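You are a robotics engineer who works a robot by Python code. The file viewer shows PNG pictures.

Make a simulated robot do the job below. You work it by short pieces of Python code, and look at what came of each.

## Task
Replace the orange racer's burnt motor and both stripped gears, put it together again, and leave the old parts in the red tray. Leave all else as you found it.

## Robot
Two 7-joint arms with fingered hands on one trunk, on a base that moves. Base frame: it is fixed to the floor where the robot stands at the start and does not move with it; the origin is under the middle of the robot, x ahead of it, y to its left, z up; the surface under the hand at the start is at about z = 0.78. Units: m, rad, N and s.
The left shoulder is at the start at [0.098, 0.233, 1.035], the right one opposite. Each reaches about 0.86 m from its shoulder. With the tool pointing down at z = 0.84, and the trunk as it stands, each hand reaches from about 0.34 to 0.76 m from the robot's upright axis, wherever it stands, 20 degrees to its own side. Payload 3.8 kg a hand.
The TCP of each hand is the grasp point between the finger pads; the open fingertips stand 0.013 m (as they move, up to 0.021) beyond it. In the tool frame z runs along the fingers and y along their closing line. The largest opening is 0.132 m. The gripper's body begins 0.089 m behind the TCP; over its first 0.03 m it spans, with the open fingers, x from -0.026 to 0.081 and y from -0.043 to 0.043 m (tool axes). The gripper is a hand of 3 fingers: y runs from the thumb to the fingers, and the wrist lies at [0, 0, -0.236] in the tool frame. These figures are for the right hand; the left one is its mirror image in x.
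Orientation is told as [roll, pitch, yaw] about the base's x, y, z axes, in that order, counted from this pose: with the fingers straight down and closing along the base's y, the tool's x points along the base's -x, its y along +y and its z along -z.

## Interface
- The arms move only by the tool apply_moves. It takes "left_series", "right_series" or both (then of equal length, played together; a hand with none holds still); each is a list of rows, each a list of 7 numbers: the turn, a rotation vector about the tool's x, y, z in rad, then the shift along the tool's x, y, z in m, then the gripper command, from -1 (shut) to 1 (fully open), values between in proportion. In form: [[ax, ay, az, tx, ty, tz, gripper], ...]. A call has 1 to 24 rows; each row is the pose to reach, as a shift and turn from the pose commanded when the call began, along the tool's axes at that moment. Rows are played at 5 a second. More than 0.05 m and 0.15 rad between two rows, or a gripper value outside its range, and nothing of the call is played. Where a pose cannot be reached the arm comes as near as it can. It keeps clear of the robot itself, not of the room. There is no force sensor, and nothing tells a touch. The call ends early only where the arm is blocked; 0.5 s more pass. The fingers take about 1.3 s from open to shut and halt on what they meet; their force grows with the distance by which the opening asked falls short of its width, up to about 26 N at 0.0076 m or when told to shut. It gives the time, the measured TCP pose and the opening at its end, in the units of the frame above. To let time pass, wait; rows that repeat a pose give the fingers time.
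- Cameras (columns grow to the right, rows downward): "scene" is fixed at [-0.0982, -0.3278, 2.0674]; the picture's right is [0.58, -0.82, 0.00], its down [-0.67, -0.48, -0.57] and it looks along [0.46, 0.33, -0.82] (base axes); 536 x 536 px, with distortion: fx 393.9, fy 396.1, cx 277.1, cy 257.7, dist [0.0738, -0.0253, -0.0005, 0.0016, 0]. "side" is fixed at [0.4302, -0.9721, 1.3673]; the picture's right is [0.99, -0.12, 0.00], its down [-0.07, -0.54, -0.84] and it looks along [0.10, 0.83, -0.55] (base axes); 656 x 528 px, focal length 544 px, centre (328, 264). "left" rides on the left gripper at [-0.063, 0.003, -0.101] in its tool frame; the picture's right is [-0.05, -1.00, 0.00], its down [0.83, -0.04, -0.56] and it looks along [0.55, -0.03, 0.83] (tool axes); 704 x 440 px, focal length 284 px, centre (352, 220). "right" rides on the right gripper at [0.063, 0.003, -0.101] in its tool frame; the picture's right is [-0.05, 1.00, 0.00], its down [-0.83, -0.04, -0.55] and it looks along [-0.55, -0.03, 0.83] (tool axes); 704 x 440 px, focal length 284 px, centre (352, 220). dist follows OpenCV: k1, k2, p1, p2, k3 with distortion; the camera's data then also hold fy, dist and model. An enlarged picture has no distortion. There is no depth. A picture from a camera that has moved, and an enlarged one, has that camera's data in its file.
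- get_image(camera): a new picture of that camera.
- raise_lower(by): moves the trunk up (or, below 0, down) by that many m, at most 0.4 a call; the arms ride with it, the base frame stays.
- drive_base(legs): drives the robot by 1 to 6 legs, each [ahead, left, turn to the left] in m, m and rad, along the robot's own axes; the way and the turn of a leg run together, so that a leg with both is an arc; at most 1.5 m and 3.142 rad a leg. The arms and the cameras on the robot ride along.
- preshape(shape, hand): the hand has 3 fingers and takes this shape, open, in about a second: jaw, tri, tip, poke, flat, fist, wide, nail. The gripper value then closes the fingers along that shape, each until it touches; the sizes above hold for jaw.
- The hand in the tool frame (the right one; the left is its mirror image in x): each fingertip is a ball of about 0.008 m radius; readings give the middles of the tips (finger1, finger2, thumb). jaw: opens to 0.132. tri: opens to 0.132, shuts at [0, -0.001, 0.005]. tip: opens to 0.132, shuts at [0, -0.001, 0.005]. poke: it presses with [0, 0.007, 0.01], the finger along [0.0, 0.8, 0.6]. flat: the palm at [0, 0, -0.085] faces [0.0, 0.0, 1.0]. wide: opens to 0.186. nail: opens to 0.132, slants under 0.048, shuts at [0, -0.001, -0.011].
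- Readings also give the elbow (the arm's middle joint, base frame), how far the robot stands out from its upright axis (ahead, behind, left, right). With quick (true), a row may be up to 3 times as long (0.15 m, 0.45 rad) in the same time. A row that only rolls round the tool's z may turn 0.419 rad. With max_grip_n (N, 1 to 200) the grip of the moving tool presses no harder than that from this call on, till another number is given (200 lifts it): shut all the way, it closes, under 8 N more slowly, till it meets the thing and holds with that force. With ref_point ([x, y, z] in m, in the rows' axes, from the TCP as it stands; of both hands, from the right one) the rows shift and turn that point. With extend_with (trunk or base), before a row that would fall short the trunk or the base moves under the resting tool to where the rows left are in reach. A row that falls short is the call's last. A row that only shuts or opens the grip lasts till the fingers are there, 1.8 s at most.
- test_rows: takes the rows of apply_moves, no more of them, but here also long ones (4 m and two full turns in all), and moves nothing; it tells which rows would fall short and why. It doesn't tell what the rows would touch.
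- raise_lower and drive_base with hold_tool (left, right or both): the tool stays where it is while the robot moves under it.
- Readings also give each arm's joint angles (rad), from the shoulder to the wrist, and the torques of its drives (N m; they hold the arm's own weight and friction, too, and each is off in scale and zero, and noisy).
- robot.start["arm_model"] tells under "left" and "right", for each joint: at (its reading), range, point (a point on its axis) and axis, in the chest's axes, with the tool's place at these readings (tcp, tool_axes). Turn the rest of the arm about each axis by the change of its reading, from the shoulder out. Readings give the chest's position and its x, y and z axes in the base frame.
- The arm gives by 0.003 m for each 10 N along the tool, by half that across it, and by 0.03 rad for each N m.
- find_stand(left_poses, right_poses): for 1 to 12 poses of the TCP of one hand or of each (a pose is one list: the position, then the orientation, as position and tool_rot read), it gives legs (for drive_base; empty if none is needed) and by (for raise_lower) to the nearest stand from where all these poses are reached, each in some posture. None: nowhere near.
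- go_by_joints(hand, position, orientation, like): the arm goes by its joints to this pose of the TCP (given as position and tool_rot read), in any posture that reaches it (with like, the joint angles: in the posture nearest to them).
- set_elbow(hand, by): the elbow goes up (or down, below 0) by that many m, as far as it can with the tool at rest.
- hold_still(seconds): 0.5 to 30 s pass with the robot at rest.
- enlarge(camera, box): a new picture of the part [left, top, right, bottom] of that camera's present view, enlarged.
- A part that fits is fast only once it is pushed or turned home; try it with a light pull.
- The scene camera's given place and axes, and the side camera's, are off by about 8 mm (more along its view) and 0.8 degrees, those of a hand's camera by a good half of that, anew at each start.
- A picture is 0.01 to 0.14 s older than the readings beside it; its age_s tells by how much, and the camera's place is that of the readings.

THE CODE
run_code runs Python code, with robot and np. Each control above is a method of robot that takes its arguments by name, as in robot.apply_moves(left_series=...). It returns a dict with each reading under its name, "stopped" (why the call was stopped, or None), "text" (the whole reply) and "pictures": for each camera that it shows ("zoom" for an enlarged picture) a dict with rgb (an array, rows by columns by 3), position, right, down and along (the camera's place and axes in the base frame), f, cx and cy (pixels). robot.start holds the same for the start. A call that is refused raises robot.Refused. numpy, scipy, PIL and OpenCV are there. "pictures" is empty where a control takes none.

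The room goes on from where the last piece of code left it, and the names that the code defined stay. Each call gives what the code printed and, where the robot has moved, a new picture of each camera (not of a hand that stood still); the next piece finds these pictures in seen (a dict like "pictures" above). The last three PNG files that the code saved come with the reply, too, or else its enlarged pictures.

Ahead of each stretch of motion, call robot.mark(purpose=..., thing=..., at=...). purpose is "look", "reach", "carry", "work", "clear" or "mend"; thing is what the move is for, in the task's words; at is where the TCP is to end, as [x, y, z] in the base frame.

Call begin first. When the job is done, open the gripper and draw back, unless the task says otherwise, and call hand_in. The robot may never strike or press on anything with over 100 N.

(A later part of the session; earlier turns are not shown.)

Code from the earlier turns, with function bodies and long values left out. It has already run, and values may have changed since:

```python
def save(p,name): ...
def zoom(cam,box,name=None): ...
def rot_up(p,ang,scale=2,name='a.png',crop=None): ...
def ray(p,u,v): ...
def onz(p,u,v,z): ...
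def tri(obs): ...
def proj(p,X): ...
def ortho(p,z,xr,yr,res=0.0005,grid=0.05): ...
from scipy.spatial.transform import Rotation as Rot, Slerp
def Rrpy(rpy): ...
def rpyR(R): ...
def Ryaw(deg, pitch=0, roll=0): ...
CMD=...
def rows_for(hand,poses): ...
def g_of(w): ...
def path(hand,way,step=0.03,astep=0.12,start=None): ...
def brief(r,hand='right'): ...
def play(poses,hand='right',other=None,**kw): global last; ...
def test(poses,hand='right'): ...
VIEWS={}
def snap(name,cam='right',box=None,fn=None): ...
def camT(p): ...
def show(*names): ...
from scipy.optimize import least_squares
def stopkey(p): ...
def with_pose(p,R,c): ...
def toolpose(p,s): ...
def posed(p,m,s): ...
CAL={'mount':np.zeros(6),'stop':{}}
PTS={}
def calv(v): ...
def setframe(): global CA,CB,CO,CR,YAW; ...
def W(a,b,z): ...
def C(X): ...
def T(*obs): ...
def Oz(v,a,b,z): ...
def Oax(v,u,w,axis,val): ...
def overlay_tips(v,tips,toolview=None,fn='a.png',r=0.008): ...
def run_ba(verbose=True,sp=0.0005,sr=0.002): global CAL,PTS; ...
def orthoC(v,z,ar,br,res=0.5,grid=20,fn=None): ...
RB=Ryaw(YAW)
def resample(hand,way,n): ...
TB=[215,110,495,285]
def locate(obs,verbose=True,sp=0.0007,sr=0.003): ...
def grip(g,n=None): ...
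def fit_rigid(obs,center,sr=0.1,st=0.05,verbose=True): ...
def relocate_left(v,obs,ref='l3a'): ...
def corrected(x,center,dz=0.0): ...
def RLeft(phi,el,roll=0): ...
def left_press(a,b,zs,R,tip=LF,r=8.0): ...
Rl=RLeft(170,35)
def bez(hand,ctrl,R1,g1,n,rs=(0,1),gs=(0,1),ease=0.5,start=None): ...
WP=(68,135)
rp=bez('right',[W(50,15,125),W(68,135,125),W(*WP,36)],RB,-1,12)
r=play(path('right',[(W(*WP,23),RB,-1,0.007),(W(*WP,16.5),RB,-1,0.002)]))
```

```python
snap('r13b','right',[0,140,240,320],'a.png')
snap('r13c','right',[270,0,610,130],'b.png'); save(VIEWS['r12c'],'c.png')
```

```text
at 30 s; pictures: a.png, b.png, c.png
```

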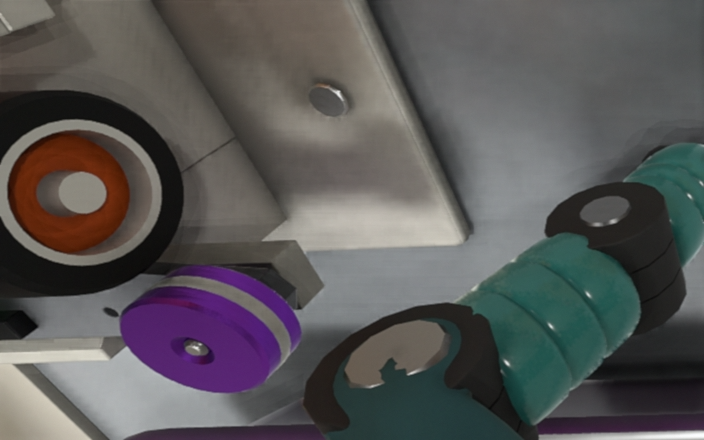

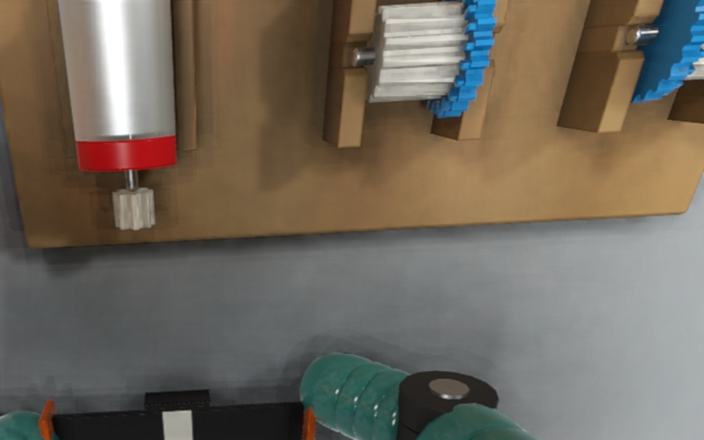

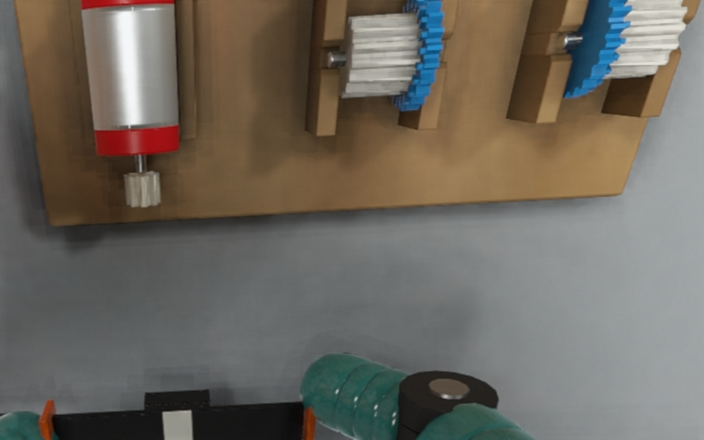

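```python
locate([('r12b','RL',295,334),('r12b','scrRL',393,132),('r12c','bFR',50,225),('r12c','bFL',623,194),('r12c','pin2',142,189)])
locate([('r13b','RL',196,348),('r13b','scrRL',328,100),('r13c','bFR',29,247),('r13c','bFL',685,212),('r13c','pin2',133,208)])
```

```text
rot mrad (car axes) [ 1.6  1.1 -1.9] shift mm [ 0.11 -0.32  1.21] res px [ 0. -0. -0.  1. -1. -2.  1.  1. -0.  1.]
 TCP [ 68.1 134.7  37.2]
rot mrad (car axes) [ 4.4  1.3 -2.1] shift mm [0.35 0.28 1.27] res px [-0. -1.  0.  1. -1. -2.  1.  1.  0.  2.]
 TCP [ 68.3 135.3  17.8]
at 30 s; pictures: none, as the robot has not moved
```

```python
def sym(v,pa,pb):
    """two mirror points (b=+h,-h) in one view"""
    def f(x): return np.r_[proj(calv(v),W(x[0],x[1],x[2]))-pa,proj(calv(v),W(x[0],-x[1],x[2]))-pb]
    s=least_squares(f,[0,10,60.]); return np.round(s.x,1),np.round(s.fun,0)
print('body rear corner',sym('s12b',(412,184),(390,279)),'rollers',sym('s12b',(481,200),(433,397)))
print('cap',Oax('s12b',438,221,1,0),'stub',Oax('s12b',358,190,1,0))
robot.mark(purpose='clear',thing="racer's rear wing",at=W(*WP,45).tolist())
WING_PUT=W(*WP,15.8)
r=play([(WING_PUT,RB,-1)]+[(WING_PUT,RB,g_of(0.068))]*3)
snap('r14t','right',TB,'a.png')
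```

```text
body rear corner (array([53.1, 19.6, 67.6]), array([ 2.,  0., -2., -0.])) rollers (array([66.2, 40.3, 52.3]), array([-0., -0.,  0.,  0.]))
cap [61.1  0.  71.1] stub [43.2 -0.  76.9]
t 31.6 right pos [ 0.6356 -0.0427  0.7967] err mm [-0.6 -0.4  0.9] rot err mrad [ 3.  1. -4.] w 0.0677 stopped None
at 32 s; pictures: scene, right, side, a.png
```

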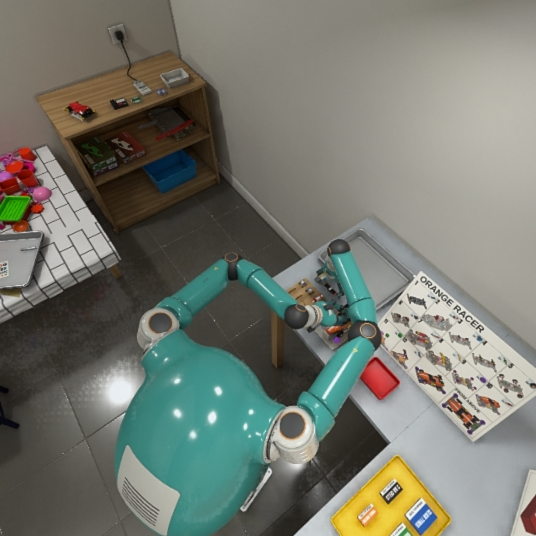

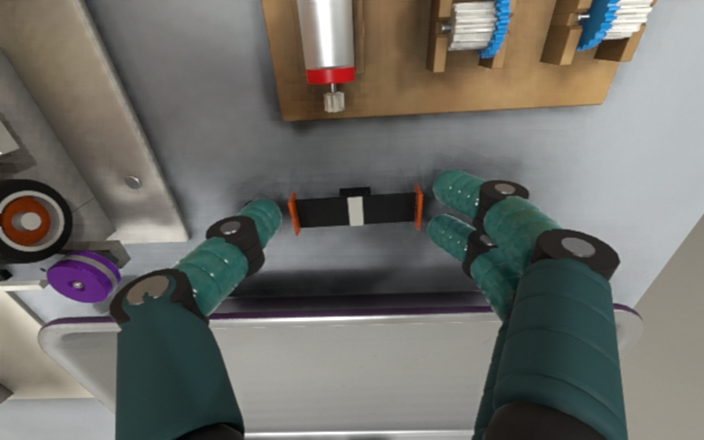

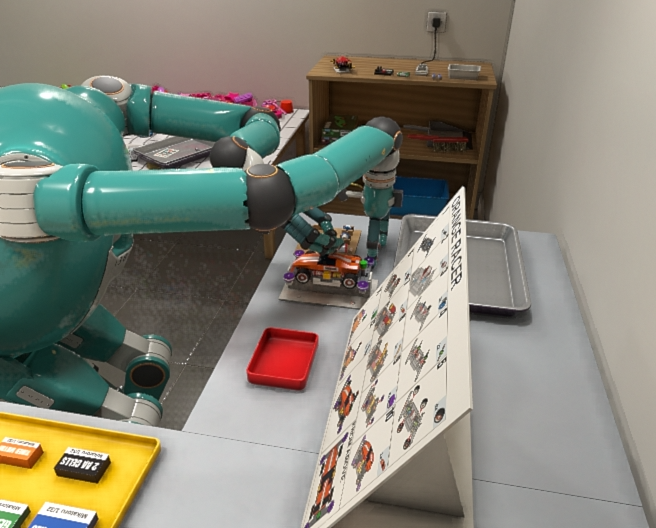

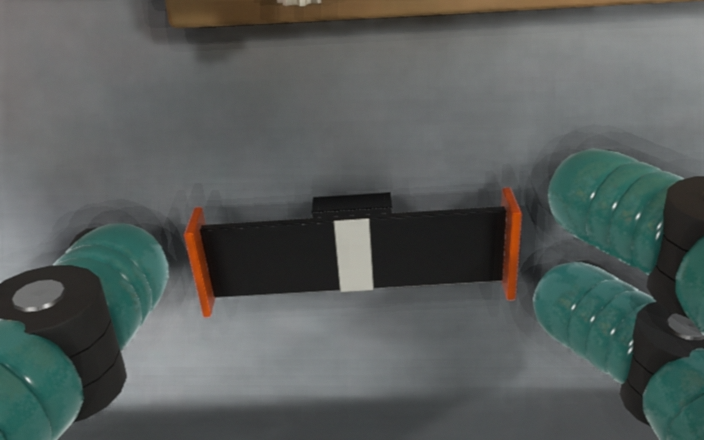

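```python
RCAP=Ryaw(YAW-23)
def tcp_for(a,b,z,R,tp): return W(a,b,z)-R@np.array(tp)/1000
CAPG=tcp_for(62.5,0,69.3,RCAP,[6.15,-0.4,4.5]); print(C(CAPG))
robot.mark(purpose='reach',thing='green cap',at=CAPG.tolist())
rp=path('right',[(W(*WP,35),RB,None,0.010)])
rp+=bez('right',[W(*WP,125),CAPG+CR@np.array([0,0.03,0.06]),CAPG+[0,0,0.016]],RCAP,g_of(0.016),12,gs=(0.1,0.7),start=rp[-1],ease=0.3)
test(rp)
r=play(rp); print(r['right_fingertips'])
TC=[260,130,450,290]
snap('r15t','right',TC,'a.png');snap('s15','side',[315,225,385,300],'b.png')
```

```text
[68.3 -2.  73.8]
every row is in reach
right fingertips at the last pose, as now bent (base frame): [[0.613, -0.133, 0.865], [0.632, -0.149, 0.865], [0.567, -0.206, 0.866]]
t 35.0 right pos [ 0.5946 -0.174   0.8714] err mm [-0.7 -0.9  1.6] rot err mrad [-1. -2. -1.] w 0.0157 stopped None
[[0.0122, 0.0167, 0.0061], [-0.0126, 0.0154, 0.0051], [0.0001, -0.0175, 0.005]]
at 35 s; pictures: scene, right, side, a.png, b.png
```

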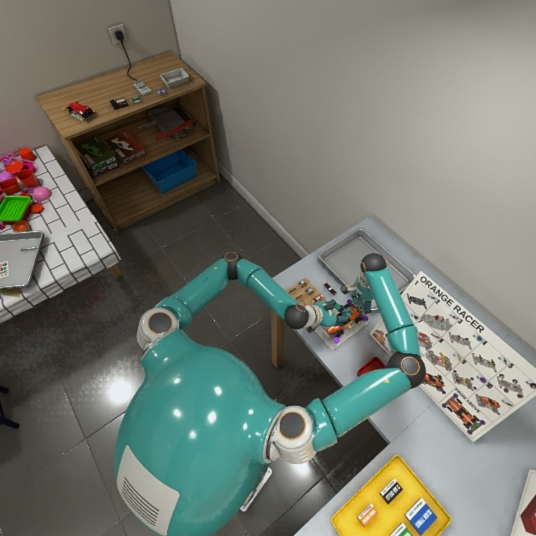

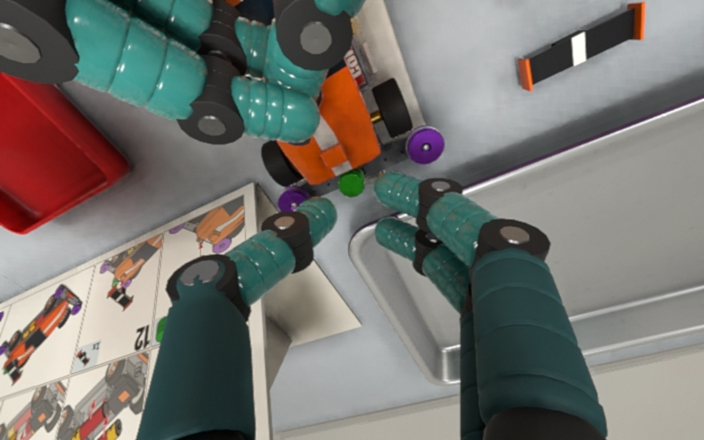

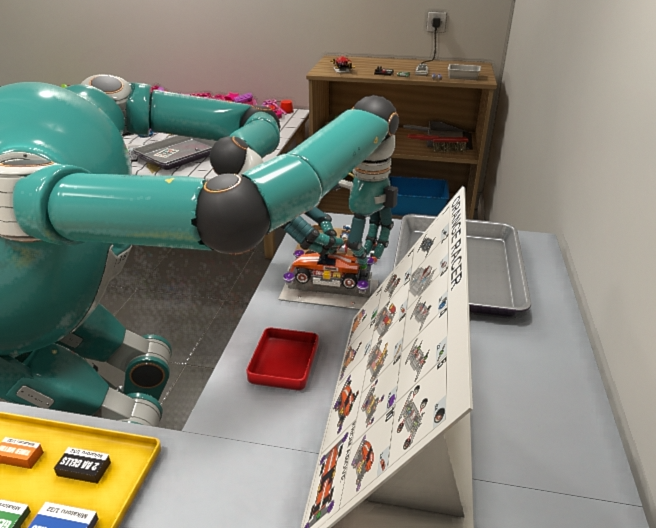

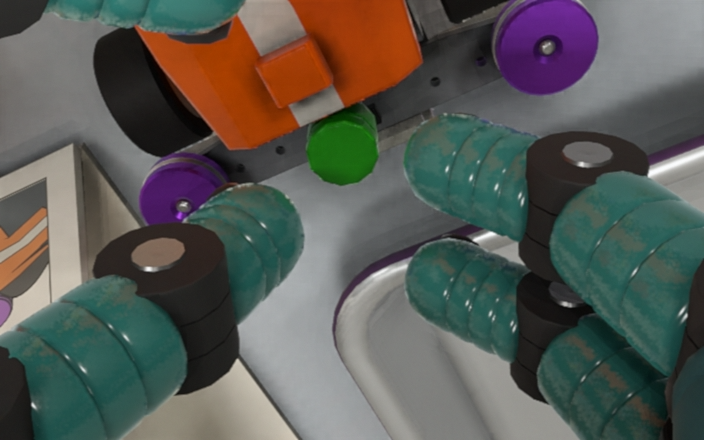

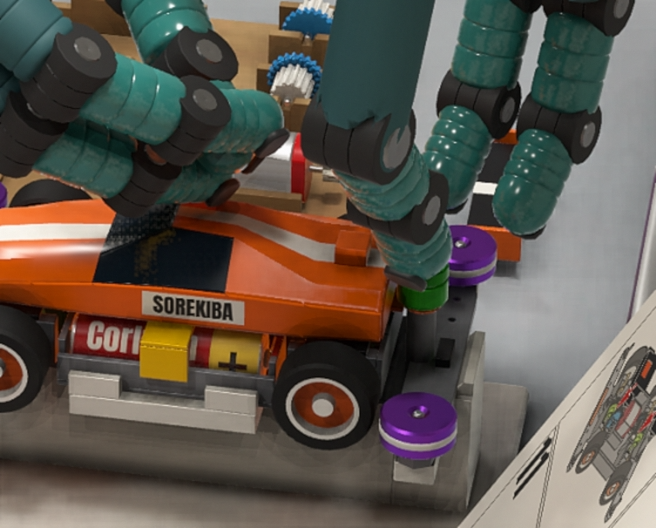

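```python
locate([('r15t','RL',547,47),('r15t','RR',184,206),('r15t',W(61.3,0,71.2),342,151)])
print(Oz('r15t',342,151,71.2),Oz('r15t',421,62,67.6),Oz('r15t',229,149,67.6),Oz('r15t',340,108,69),Oz('r15t',307,151,71.2),Oz('r15t',377,151,71.2))
print('stub',[Oz('r15t',*q,76.9) for q in [(258,66),(309,43),(334,84),(281,107)]])
tips=[[0.0123,0.016,0.0053],[-0.0123,0.016,0.0053],[0,-0.017,0.0046]]
overlay_tips('r15t',tips); overlay_tips('s15',tips,'r15t','b.png')
```

```text
rot mrad (car axes) [ 1.2  1.2 -1.8] shift mm [-0.35  0.56  0.82] res px [ 1. -0. -1. -1.  0.  1.]
 TCP [68.  -1.5 90.6]
[61.   0.1 71.2] [53.4 18.7 67.6] [ 53.4 -19.1  67.6] [54.4  2.9 69. ] [58.3 -5.5 71.2] [63.7  5.6 71.2]
stub [array([39.3, -4. , 76.9]), array([39.5,  4.9, 76.9]), array([47.2,  5.5, 76.9]), array([47. , -4.1, 76.9])]
at 35 s; pictures: a.png, b.png
```

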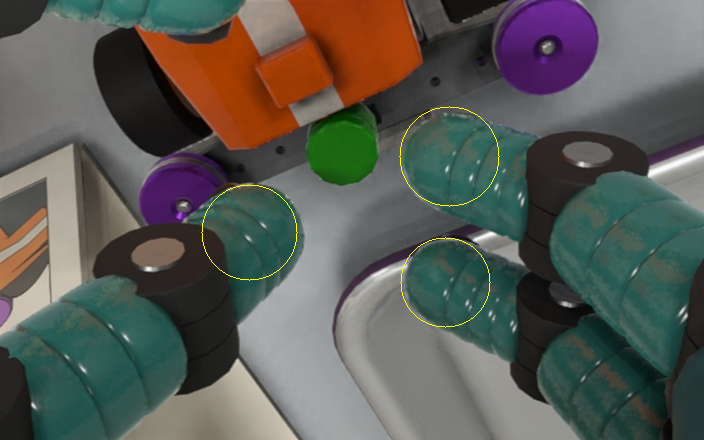

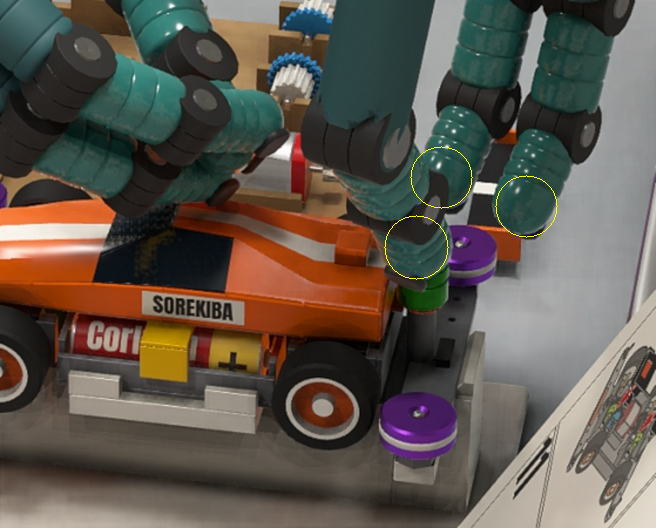

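```python
CAPG=tcp_for(62.5,-0.5,68.9,RCAP,[6.15,-0.4,4.7]); print(C(CAPG))
r=play(path('right',[(CAPG+[0,0,0.006],RCAP,None,0.005),(CAPG,RCAP,None,0.003)]))
snap('r16t','right',TC,'a.png')
r=grip(-1,12)
snap('r17t','right',TC,'b.png');snap('s17','side',[315,225,385,300],'c.png')
```

```text
[68.3 -2.5 73.6]
t 36.4 right pos [ 0.594  -0.1738  0.8554] err mm [-1.2 -0.2  1.8] rot err mrad [-3. -2. -1.] w 0.0156 stopped None
t 37.5 right pos [ 0.5939 -0.1737  0.8554] err mm [-1.3 -0.1  1.8] rot err mrad [-1. -2. -1.] w 0.0042 stopped None
[[0.0122, 0.0114, 0.0065], [-0.012, 0.005, 0.0047], [0.0002, -0.013, 0.0046]] [11.61, 3.39, 5.01, -0.02, 0.13, 0.01, -0.01]
at 38 s; pictures: scene, right, side, a.png, b.png, c.png
```

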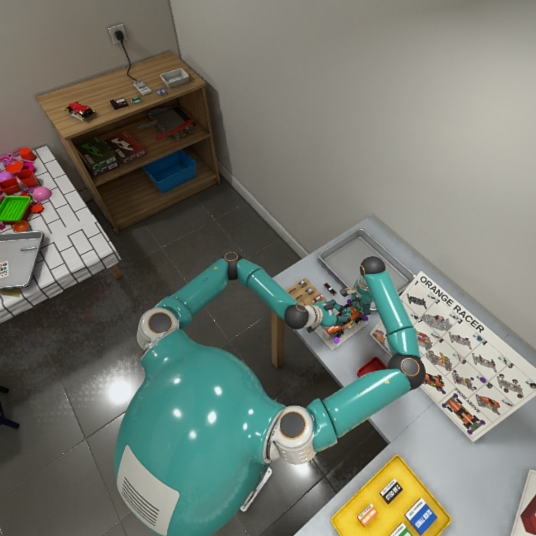

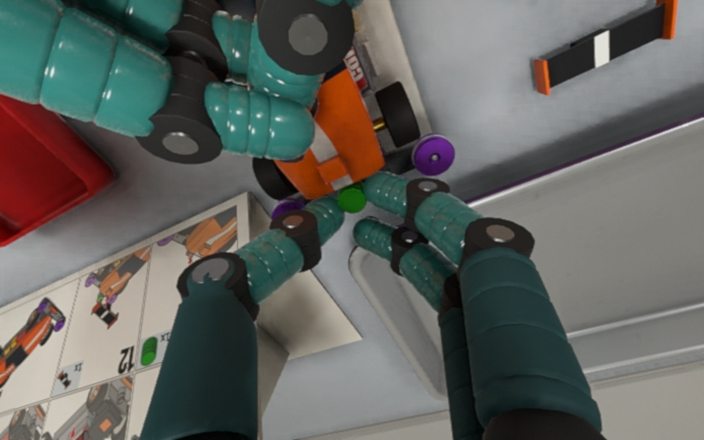

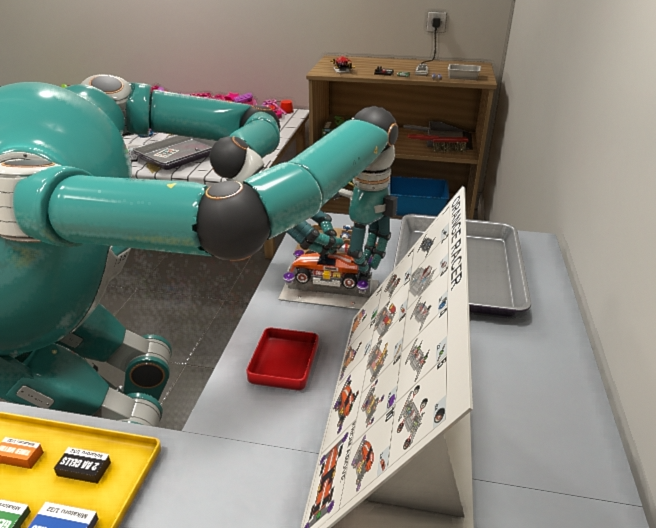

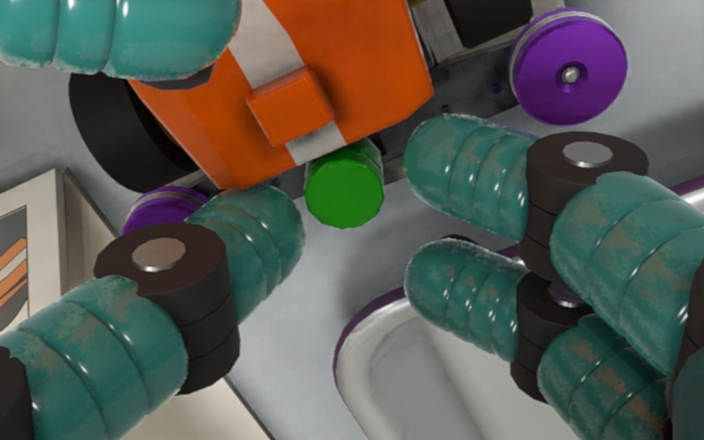

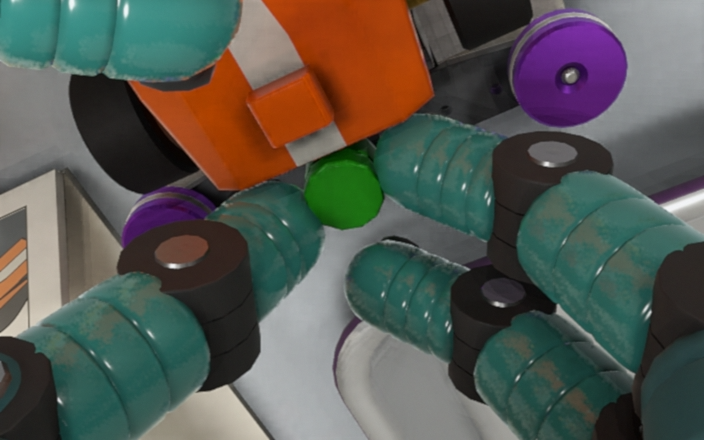

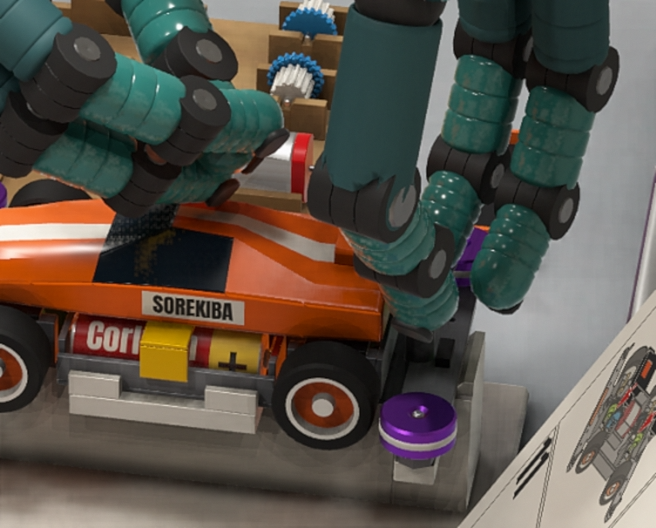

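```python
robot.mark(purpose='work',thing='green cap, pulled off',at=(CAPG+[0,0,0.016]).tolist())
r=play([(CAPG+[0,0,u/1000],RCAP,-1) for u in [1.5,3,4.5,6,8,10,13,16]]); print(r['right_fingertips'])
snap('r18t','right',TC,'a.png');snap('s18','side',[315,225,385,300],'b.png')
```

```text
t 39.6 right pos [ 0.5948 -0.1736  0.8709] err mm [-0.4  0.   1.3] rot err mrad [-2. -1. -1.] w 0.0 stopped None
[[0.0115, 0.0032, 0.0038], [-0.0122, 0.0026, 0.0039], [-0.0002, -0.0062, 0.002]]
at 40 s; pictures: scene, right, side, a.png, b.png
```

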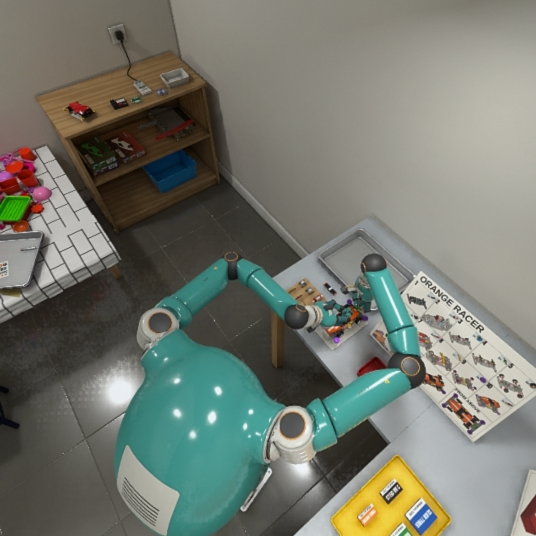

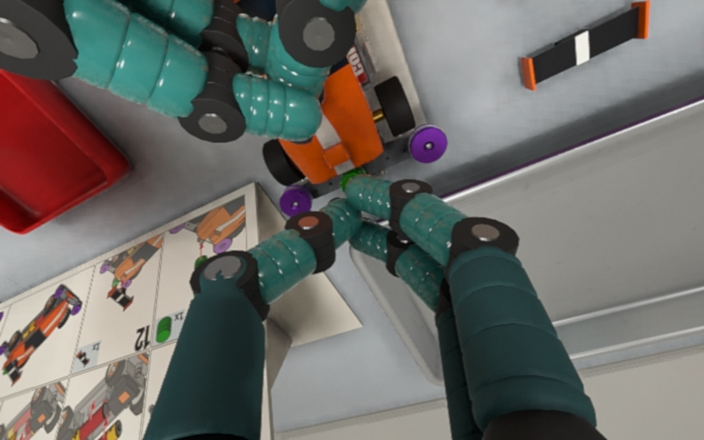

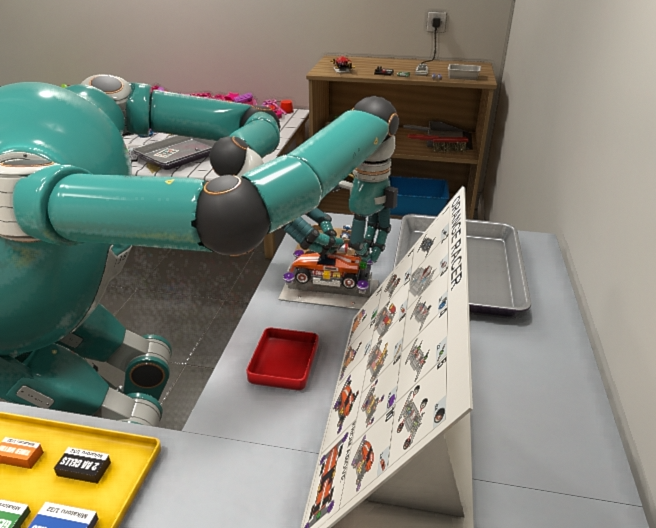

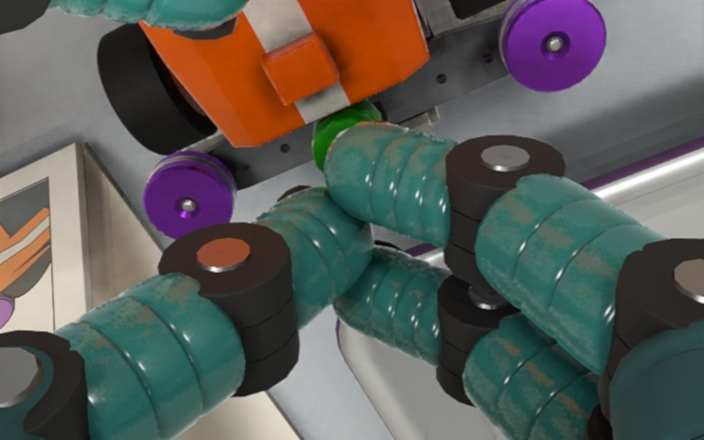

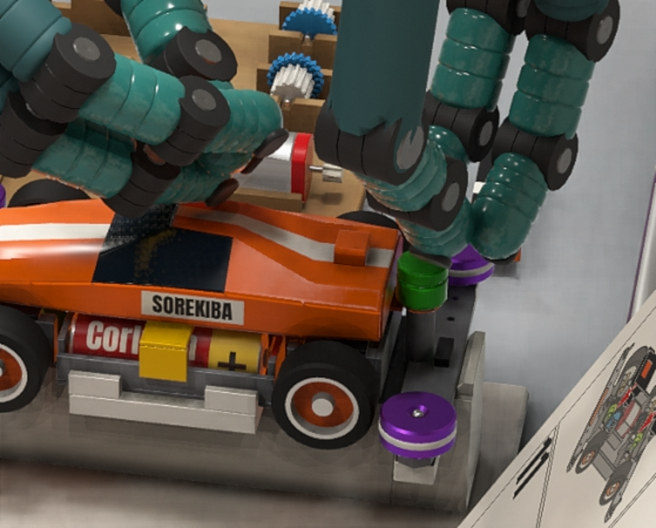

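```python
def tilt(R,about_a=0,about_b=0): return Rot.from_rotvec(CR@np.radians([about_a,about_b,0])).as_matrix()@R
RCAP2=tilt(Ryaw(YAW-24),0,10)
CAPG2=tcp_for(62.6,-0.4,64.4,RCAP2,[6.15,-0.4,5.2]); print(C(CAPG2),[C(CAPG2+RCAP2@np.array(t)) for t in tips])
robot.mark(purpose='mend',thing='green cap, gripped anew',at=CAPG2.tolist())
g16=g_of(0.016)
rp=path('right',[(CAPG2+[0,0,0.018],RCAP2,g16,0.002)])
rp=[(p,R,g16) for p,R,g in rp]
rp+=path('right',[(CAPG2+[0,0,0.006],RCAP2,g16,0.004),(CAPG2,RCAP2,g16,0.003)],start=rp[-1])
r=play(rp); print(r['right_fingertips'])
snap('r19t','right',TC,'a.png');snap('s19','side',[315,225,385,300],'b.png')
```

```text
[69.2 -2.5 68.5] [array([63.6, 17.1, 64.1]), array([85.8,  7.1, 60.2]), array([ 61.6, -18.1,  65.2])]
t 41.4 right pos [ 0.5952 -0.1739  0.8493] err mm [-0.8 -0.   0.8] rot err mrad [-4.  1. -2.] w 0.0164 stopped None
[[0.0119, 0.0162, 0.006], [-0.0123, 0.0157, 0.0059], [0.0005, -0.0168, 0.0042]]
at 41 s; pictures: scene, right, side, a.png, b.png
```

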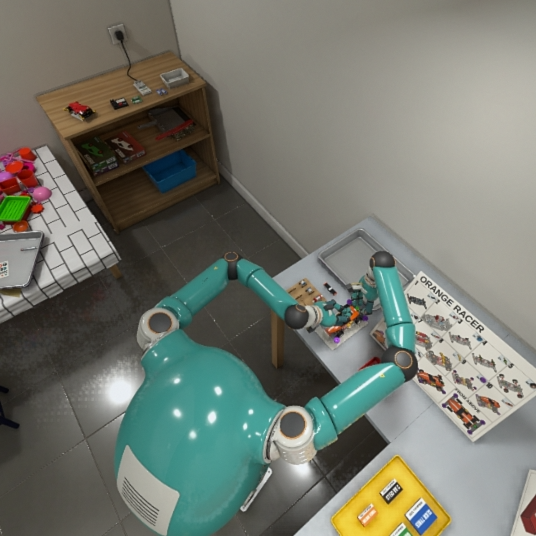

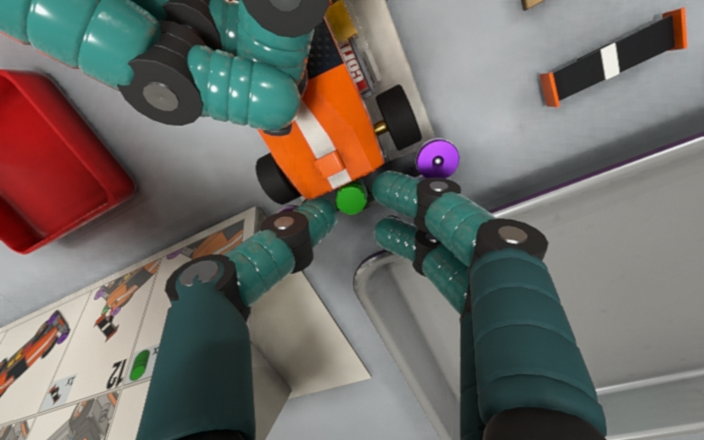

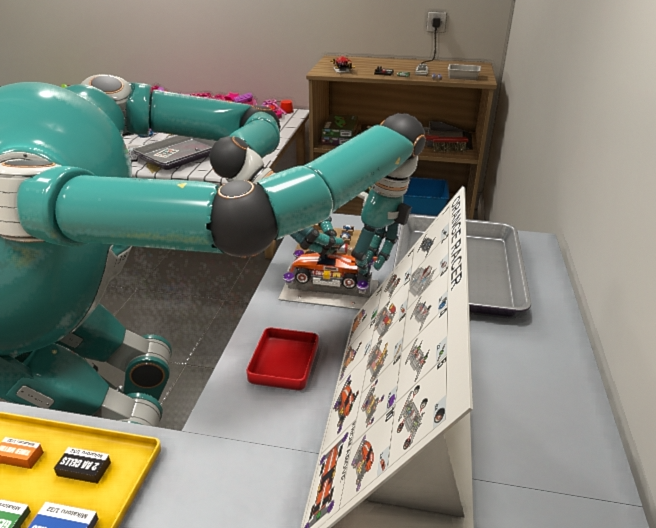

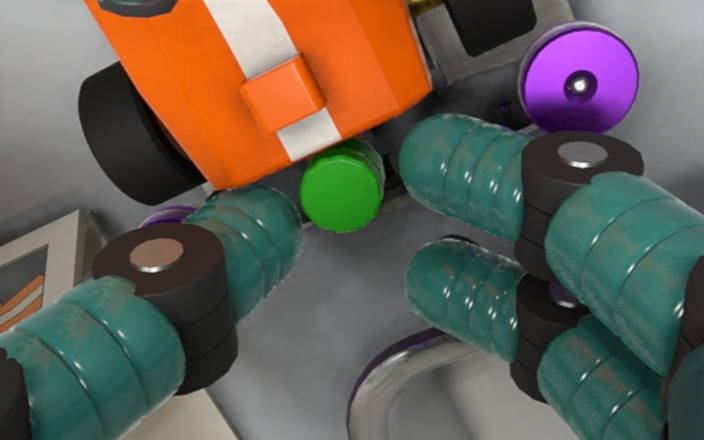

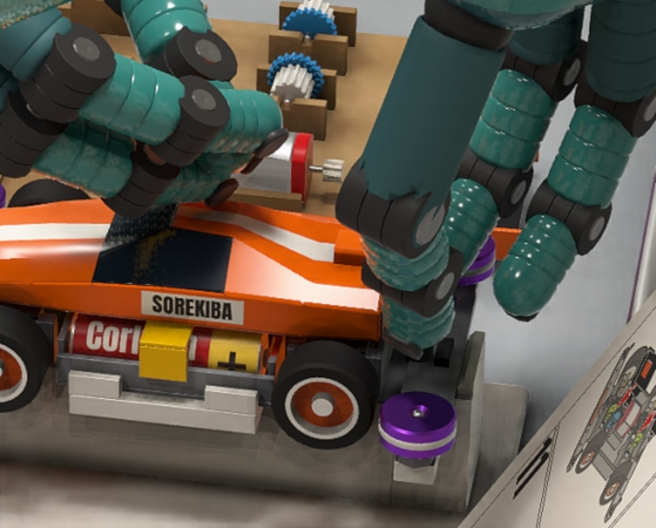

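```python
r=grip(-1,22)
snap('r20t','right',TC,'a.png')
robot.mark(purpose='work',thing='green cap, pulled off',at=(CAPG2+[0,0,0.016]).tolist())
r=play([(CAPG2+[0,0,u/1000],RCAP2,-1) for u in [1,2,3,4]]); print(r['right_fingertips'],r['right_joint torques'],r['left_joint torques'])
snap('r21t','right',TC,'b.png');snap('s21','side',[315,225,385,300],'c.png')
```

```text
t 42.5 right pos [ 0.595  -0.1738  0.8494] err mm [-1.   0.1  0.9] rot err mrad [-4.  1. -2.] w 0.0049 stopped None
[[0.0118, 0.0132, 0.005], [-0.0115, 0.0057, 0.0061], [0.0004, -0.0139, 0.0047]] [12.29, 3.29, 4.65, 0.32, 0.19, -0.12, 0.01]
t 43.8 right pos [ 0.5954 -0.1753  0.8525] err mm [-0.6 -1.4 -0. ] rot err mrad [-4. -4. -3.] w 0.0026 stopped None
[[0.0122, 0.0115, 0.0051], [-0.0117, -0.0013, 0.002], [0.0001, -0.0098, 0.0033]] [14.34, 4.07, 6.21, 0.52, 0.53, -0.25, -0.04] [10.31, 3.35, 2.81, -0.38, 0.37, -0.07, 0.01]
at 44 s; pictures: scene, right, side, a.png, b.png, c.png
```

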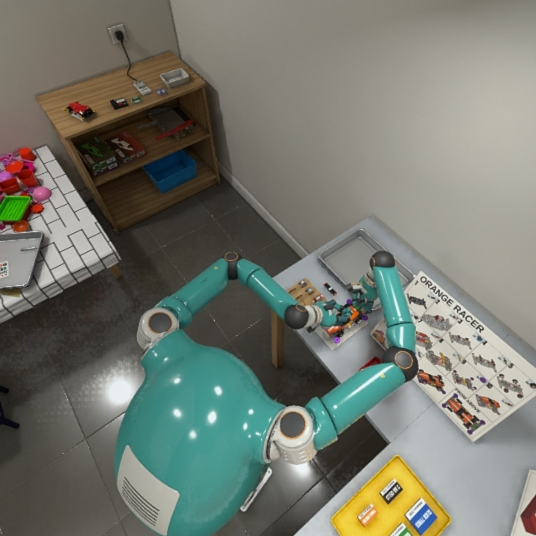

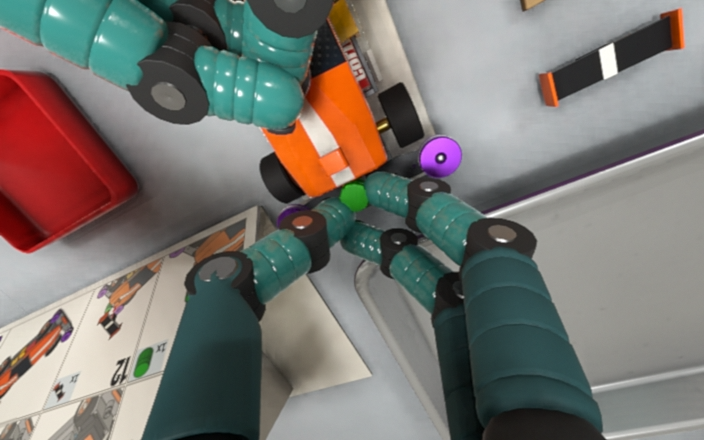

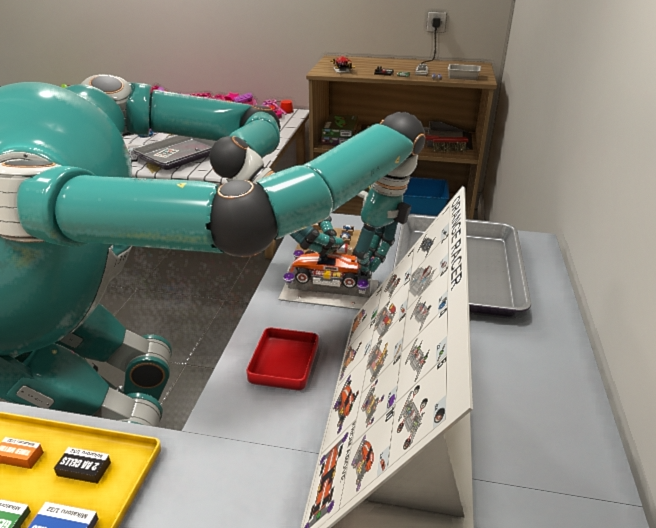

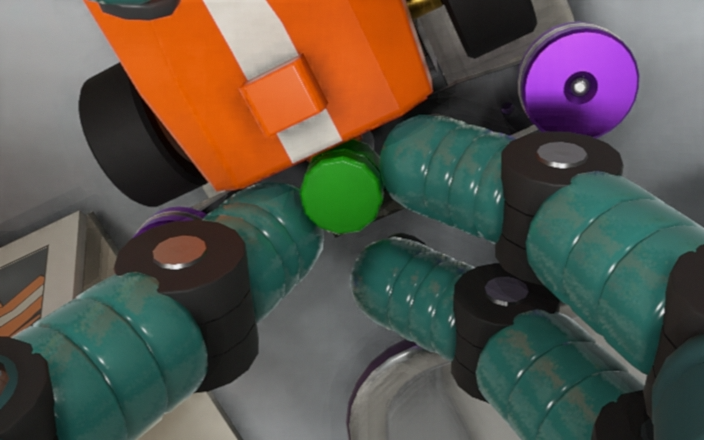

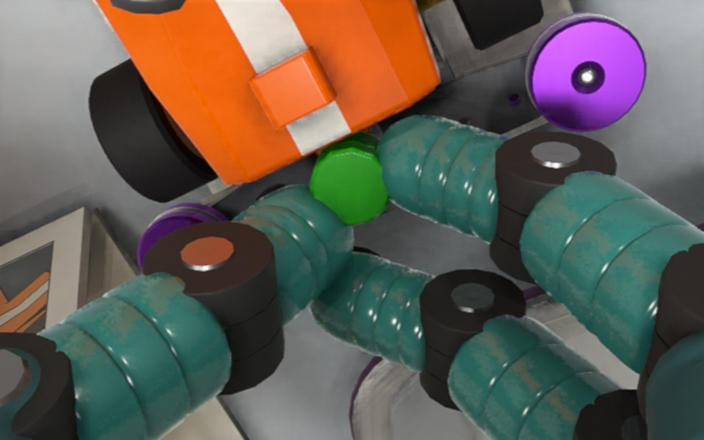

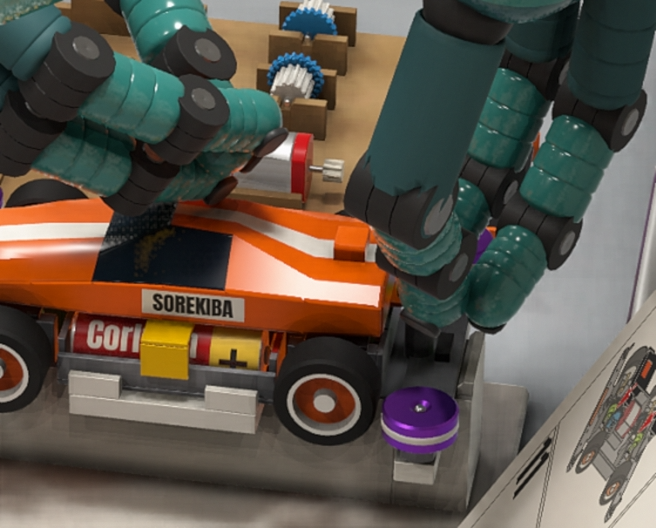

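```python
pl=CMD['left'][0]
rp=[(CAPG2+[0,0,u/1000],RCAP2,-1) for u in [4,4,5,6,7]]
lp=[(pl-[0,0,u/1000],Rl,-1) for u in [1.5,3,3,3,3]]
r=play(rp,other=lp); brief(r,'left'); print(r['right_fingertips'],r['right_joint torques'],r['left_joint torques'])
snap('r22t','right',TC,'a.png');snap('s22','side',[315,225,385,300],'b.png')
```

```text
t 45.2 right pos [ 0.5963 -0.1738  0.8561] err mm [0.3 0.1 0.6] rot err mrad [-3. -7. -3.] w 0.0009 stopped None
t 45.2 left pos [ 0.5374 -0.1502  0.8777] err mm [-0.6 -1.8  5.8] rot err mrad [-10.  -6.  -1.] w 0.0 stopped None
[[0.0117, 0.0105, 0.0063], [-0.0117, -0.0013, 0.002], [-0.0001, -0.005, 0.0015]] [12.67, 3.1, 5.13, 1.97, 0.95, -0.75, 0.03] [8.67, 4.18, 1.95, -1.08, 1.13, 0.37, 0.04]
at 45 s; pictures: scene, right, side, a.png, b.png
```

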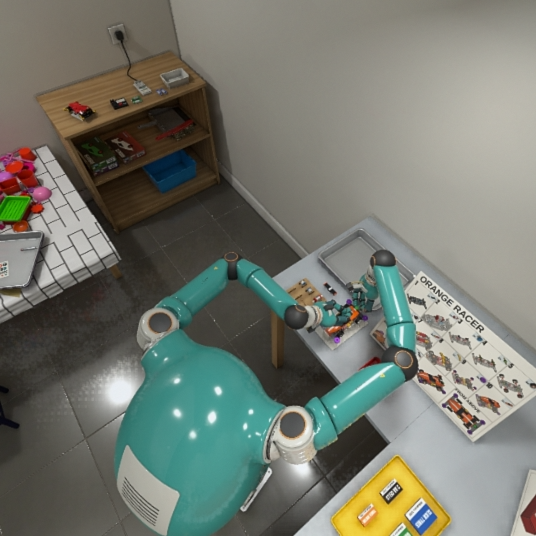

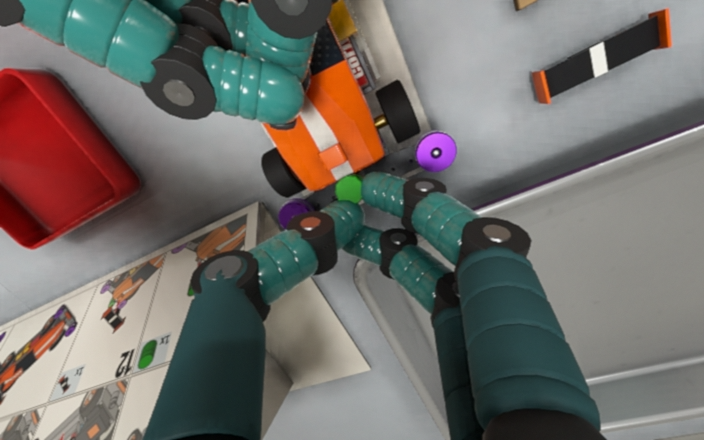

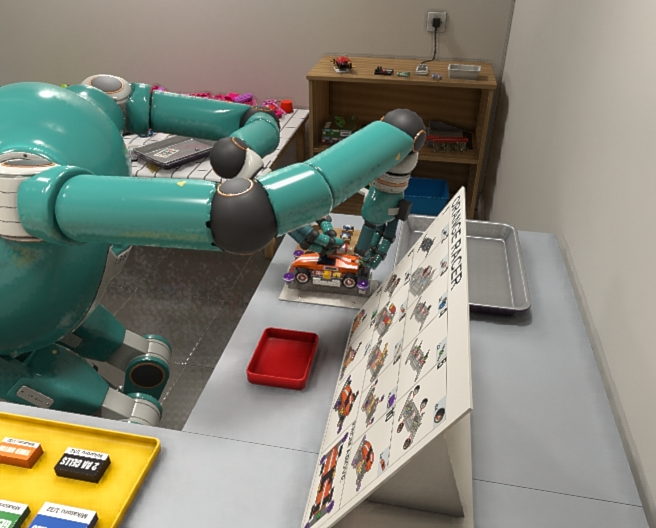

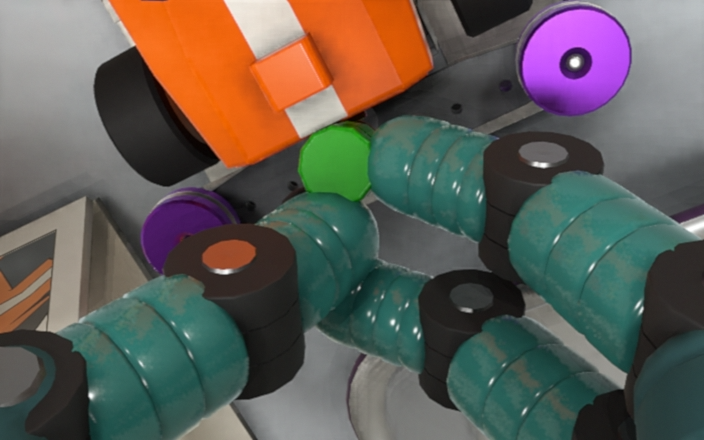

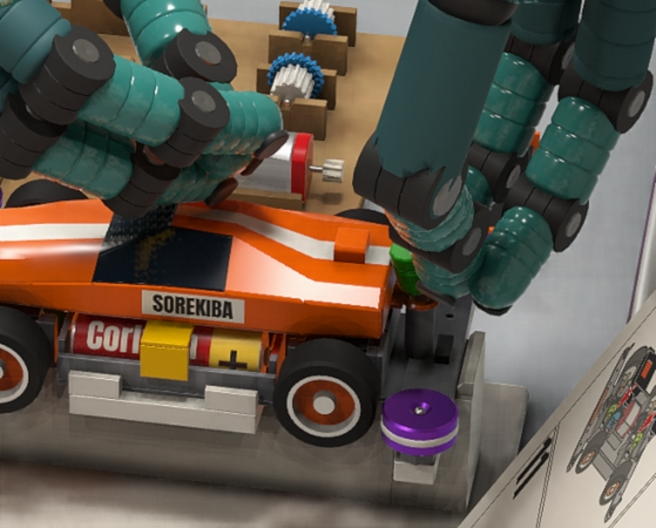

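```python
snap('s22z','side',[345,245,385,280],'a.png'); snap('r22z','right',[310,160,400,230],'b.png'); snap('c22','scene',[335,285,380,330],'c.png')
```

```text
at 45 s; pictures: a.png, b.png, c.png
```

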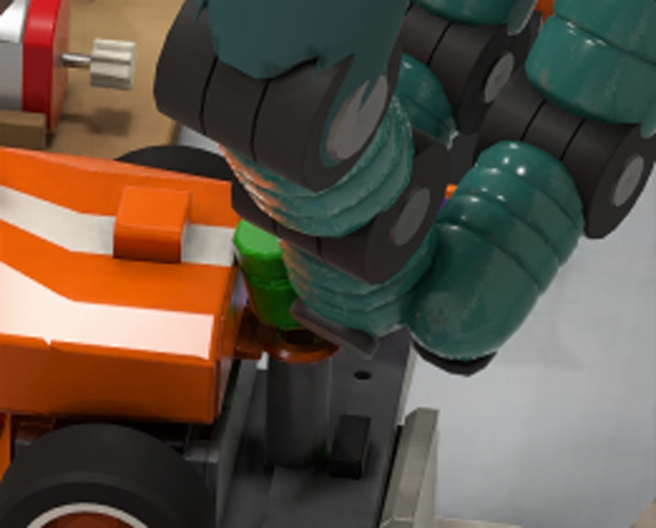

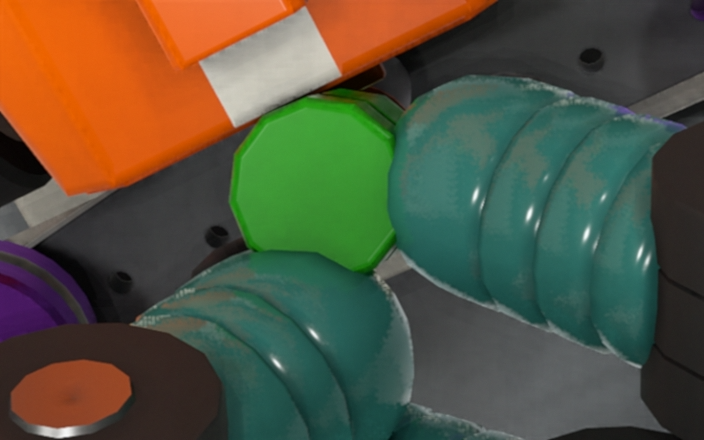

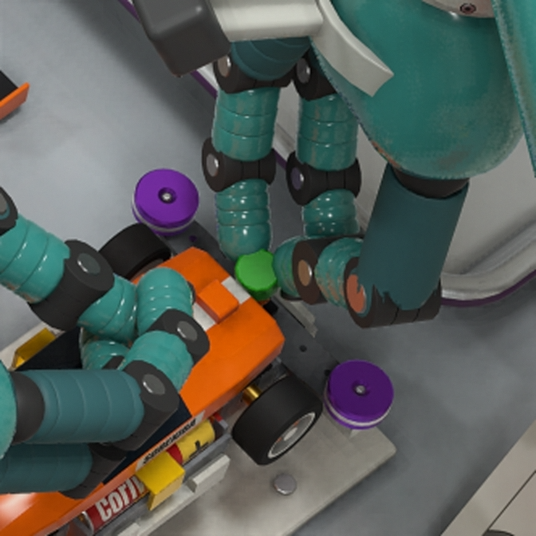

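```python
robot.mark(purpose='mend',thing='green cap, gripped anew',at=CAPG2.tolist())
p,R,_=CMD['right']
r=play([(p,R,g_of(w)) for w in [0.003,0.007,0.011,0.015,0.018,0.018]]); print(r['right_fingertips'],r['right_joint torques'])
snap('s23z','side',[345,245,385,280],'a.png'); snap('r23t','right',TC,'b.png'); snap('c23','scene',[335,285,380,330],'c.png')
```

```text
t 47.2 right pos [ 0.5949 -0.1742  0.8576] err mm [-1.1 -0.3  2.1] rot err mrad [-5. -2.  0.] w 0.0174 stopped None
[[0.0126, 0.0169, 0.0054], [-0.0119, 0.0165, 0.0054], [0.0, -0.0175, 0.0046]] [12.21, 3.39, 4.61, 0.13, 0.14, -0.1, -0.03]
at 47 s; pictures: scene, right, side, a.png, b.png, c.png
```

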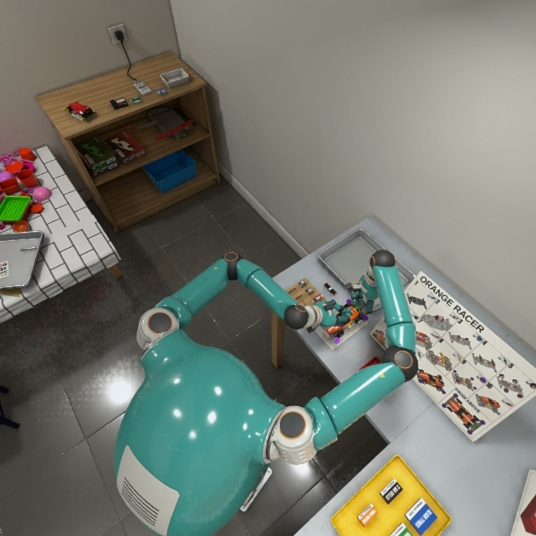

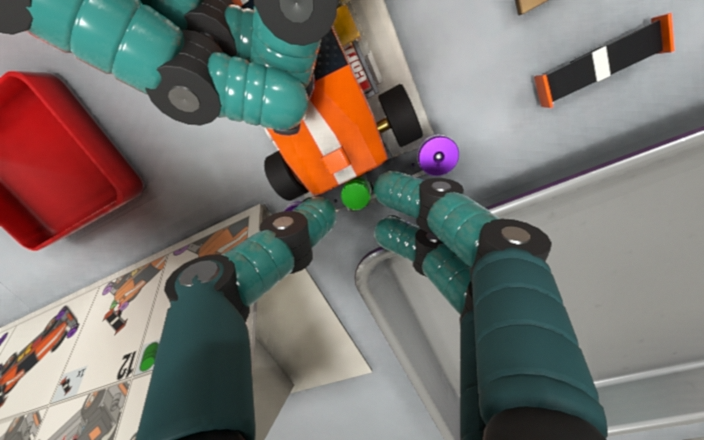

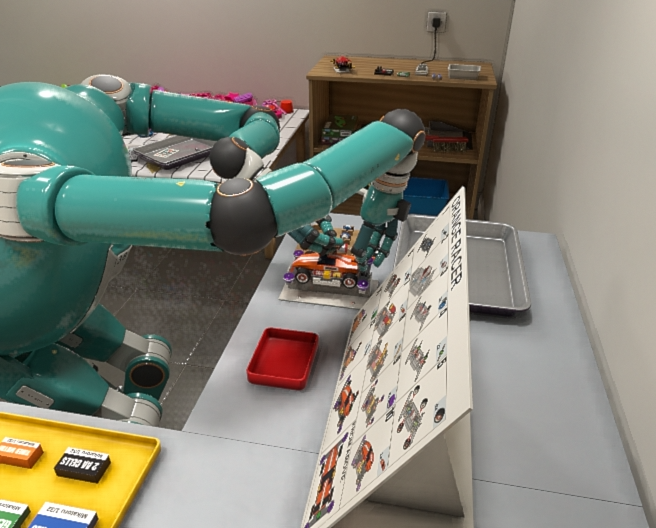

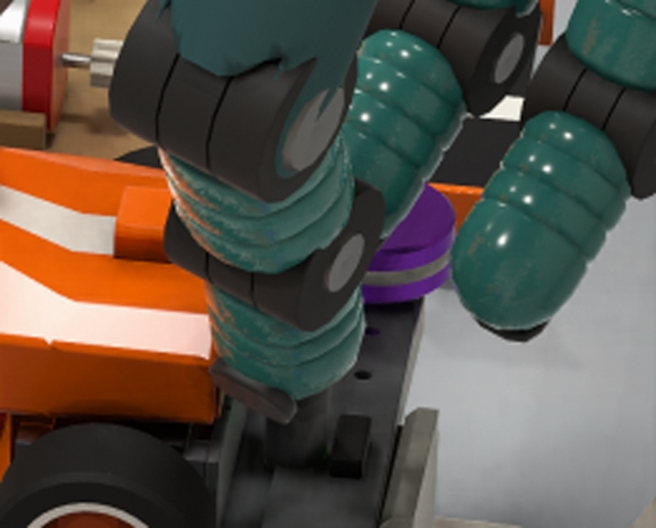

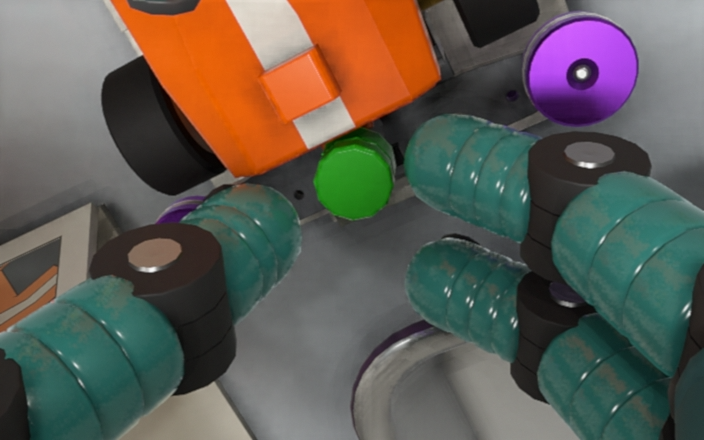

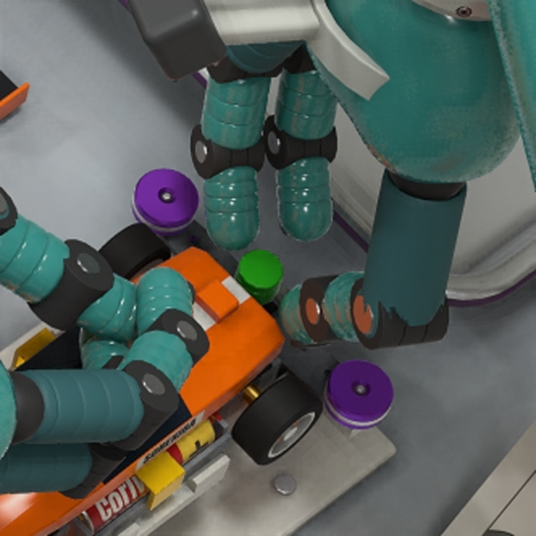

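```python
def in_tool(v,X):
    p=VIEWS[v]; pt,Rt=toolpose(p,CAL['stop'].get(stopkey(p),np.zeros(6))); return np.round(Rt.T@(X-pt)*1000,1)
BRL=W(53.4,18.9,67.6);BRR=W(53.4,-18.9,67.6)
locate([('r19t','RL',580,85),('r19t',BRL,432,92),('r19t',BRR,219,191)])
print('cap seated',Oax('r19t',341,193,0,61.0))
locate([('r23t','RL',582,73),('r23t',BRL,441,80),('r23t',BRR,234,176)])
print('cap now',Oax('r23t',353,181,0,61.0),Oax('r23t',353,181,1,0),T(('r23t',353,181),('c23',261,269)))
print('scene RL,RR',proj(calv('c23'),PTS['RL']),proj(calv('c23'),PTS['RR']))
print(in_tool('r23t',W(61,0,72)))
```

```text
rot mrad (car axes) [ 1.  -0.8 -2.7] shift mm [ 0.78 -0.14  1.55] res px [ 1.  1.  0. -1. -2. -0.]
 TCP [70.  -2.7 70.1]
cap seated [61.   0.1 71.3]
rot mrad (car axes) [ 0.5 -1.4 -2.9] shift mm [ 0.62 -1.55  0.69] res px [ 1.  2. -1. -1. -1. -1.]
 TCP [69.8 -4.1 76.2]
cap now [61.   0.4 73.6] [61.5  0.  71.9] (array([61. ,  0.3, 72.9]), [0.3, 0.3])
scene RL,RR [171.5865 196.1064] [360.888  391.4403]
[8.9 0.5 5.7]
at 47 s; pictures: none, as the robot has not moved
```

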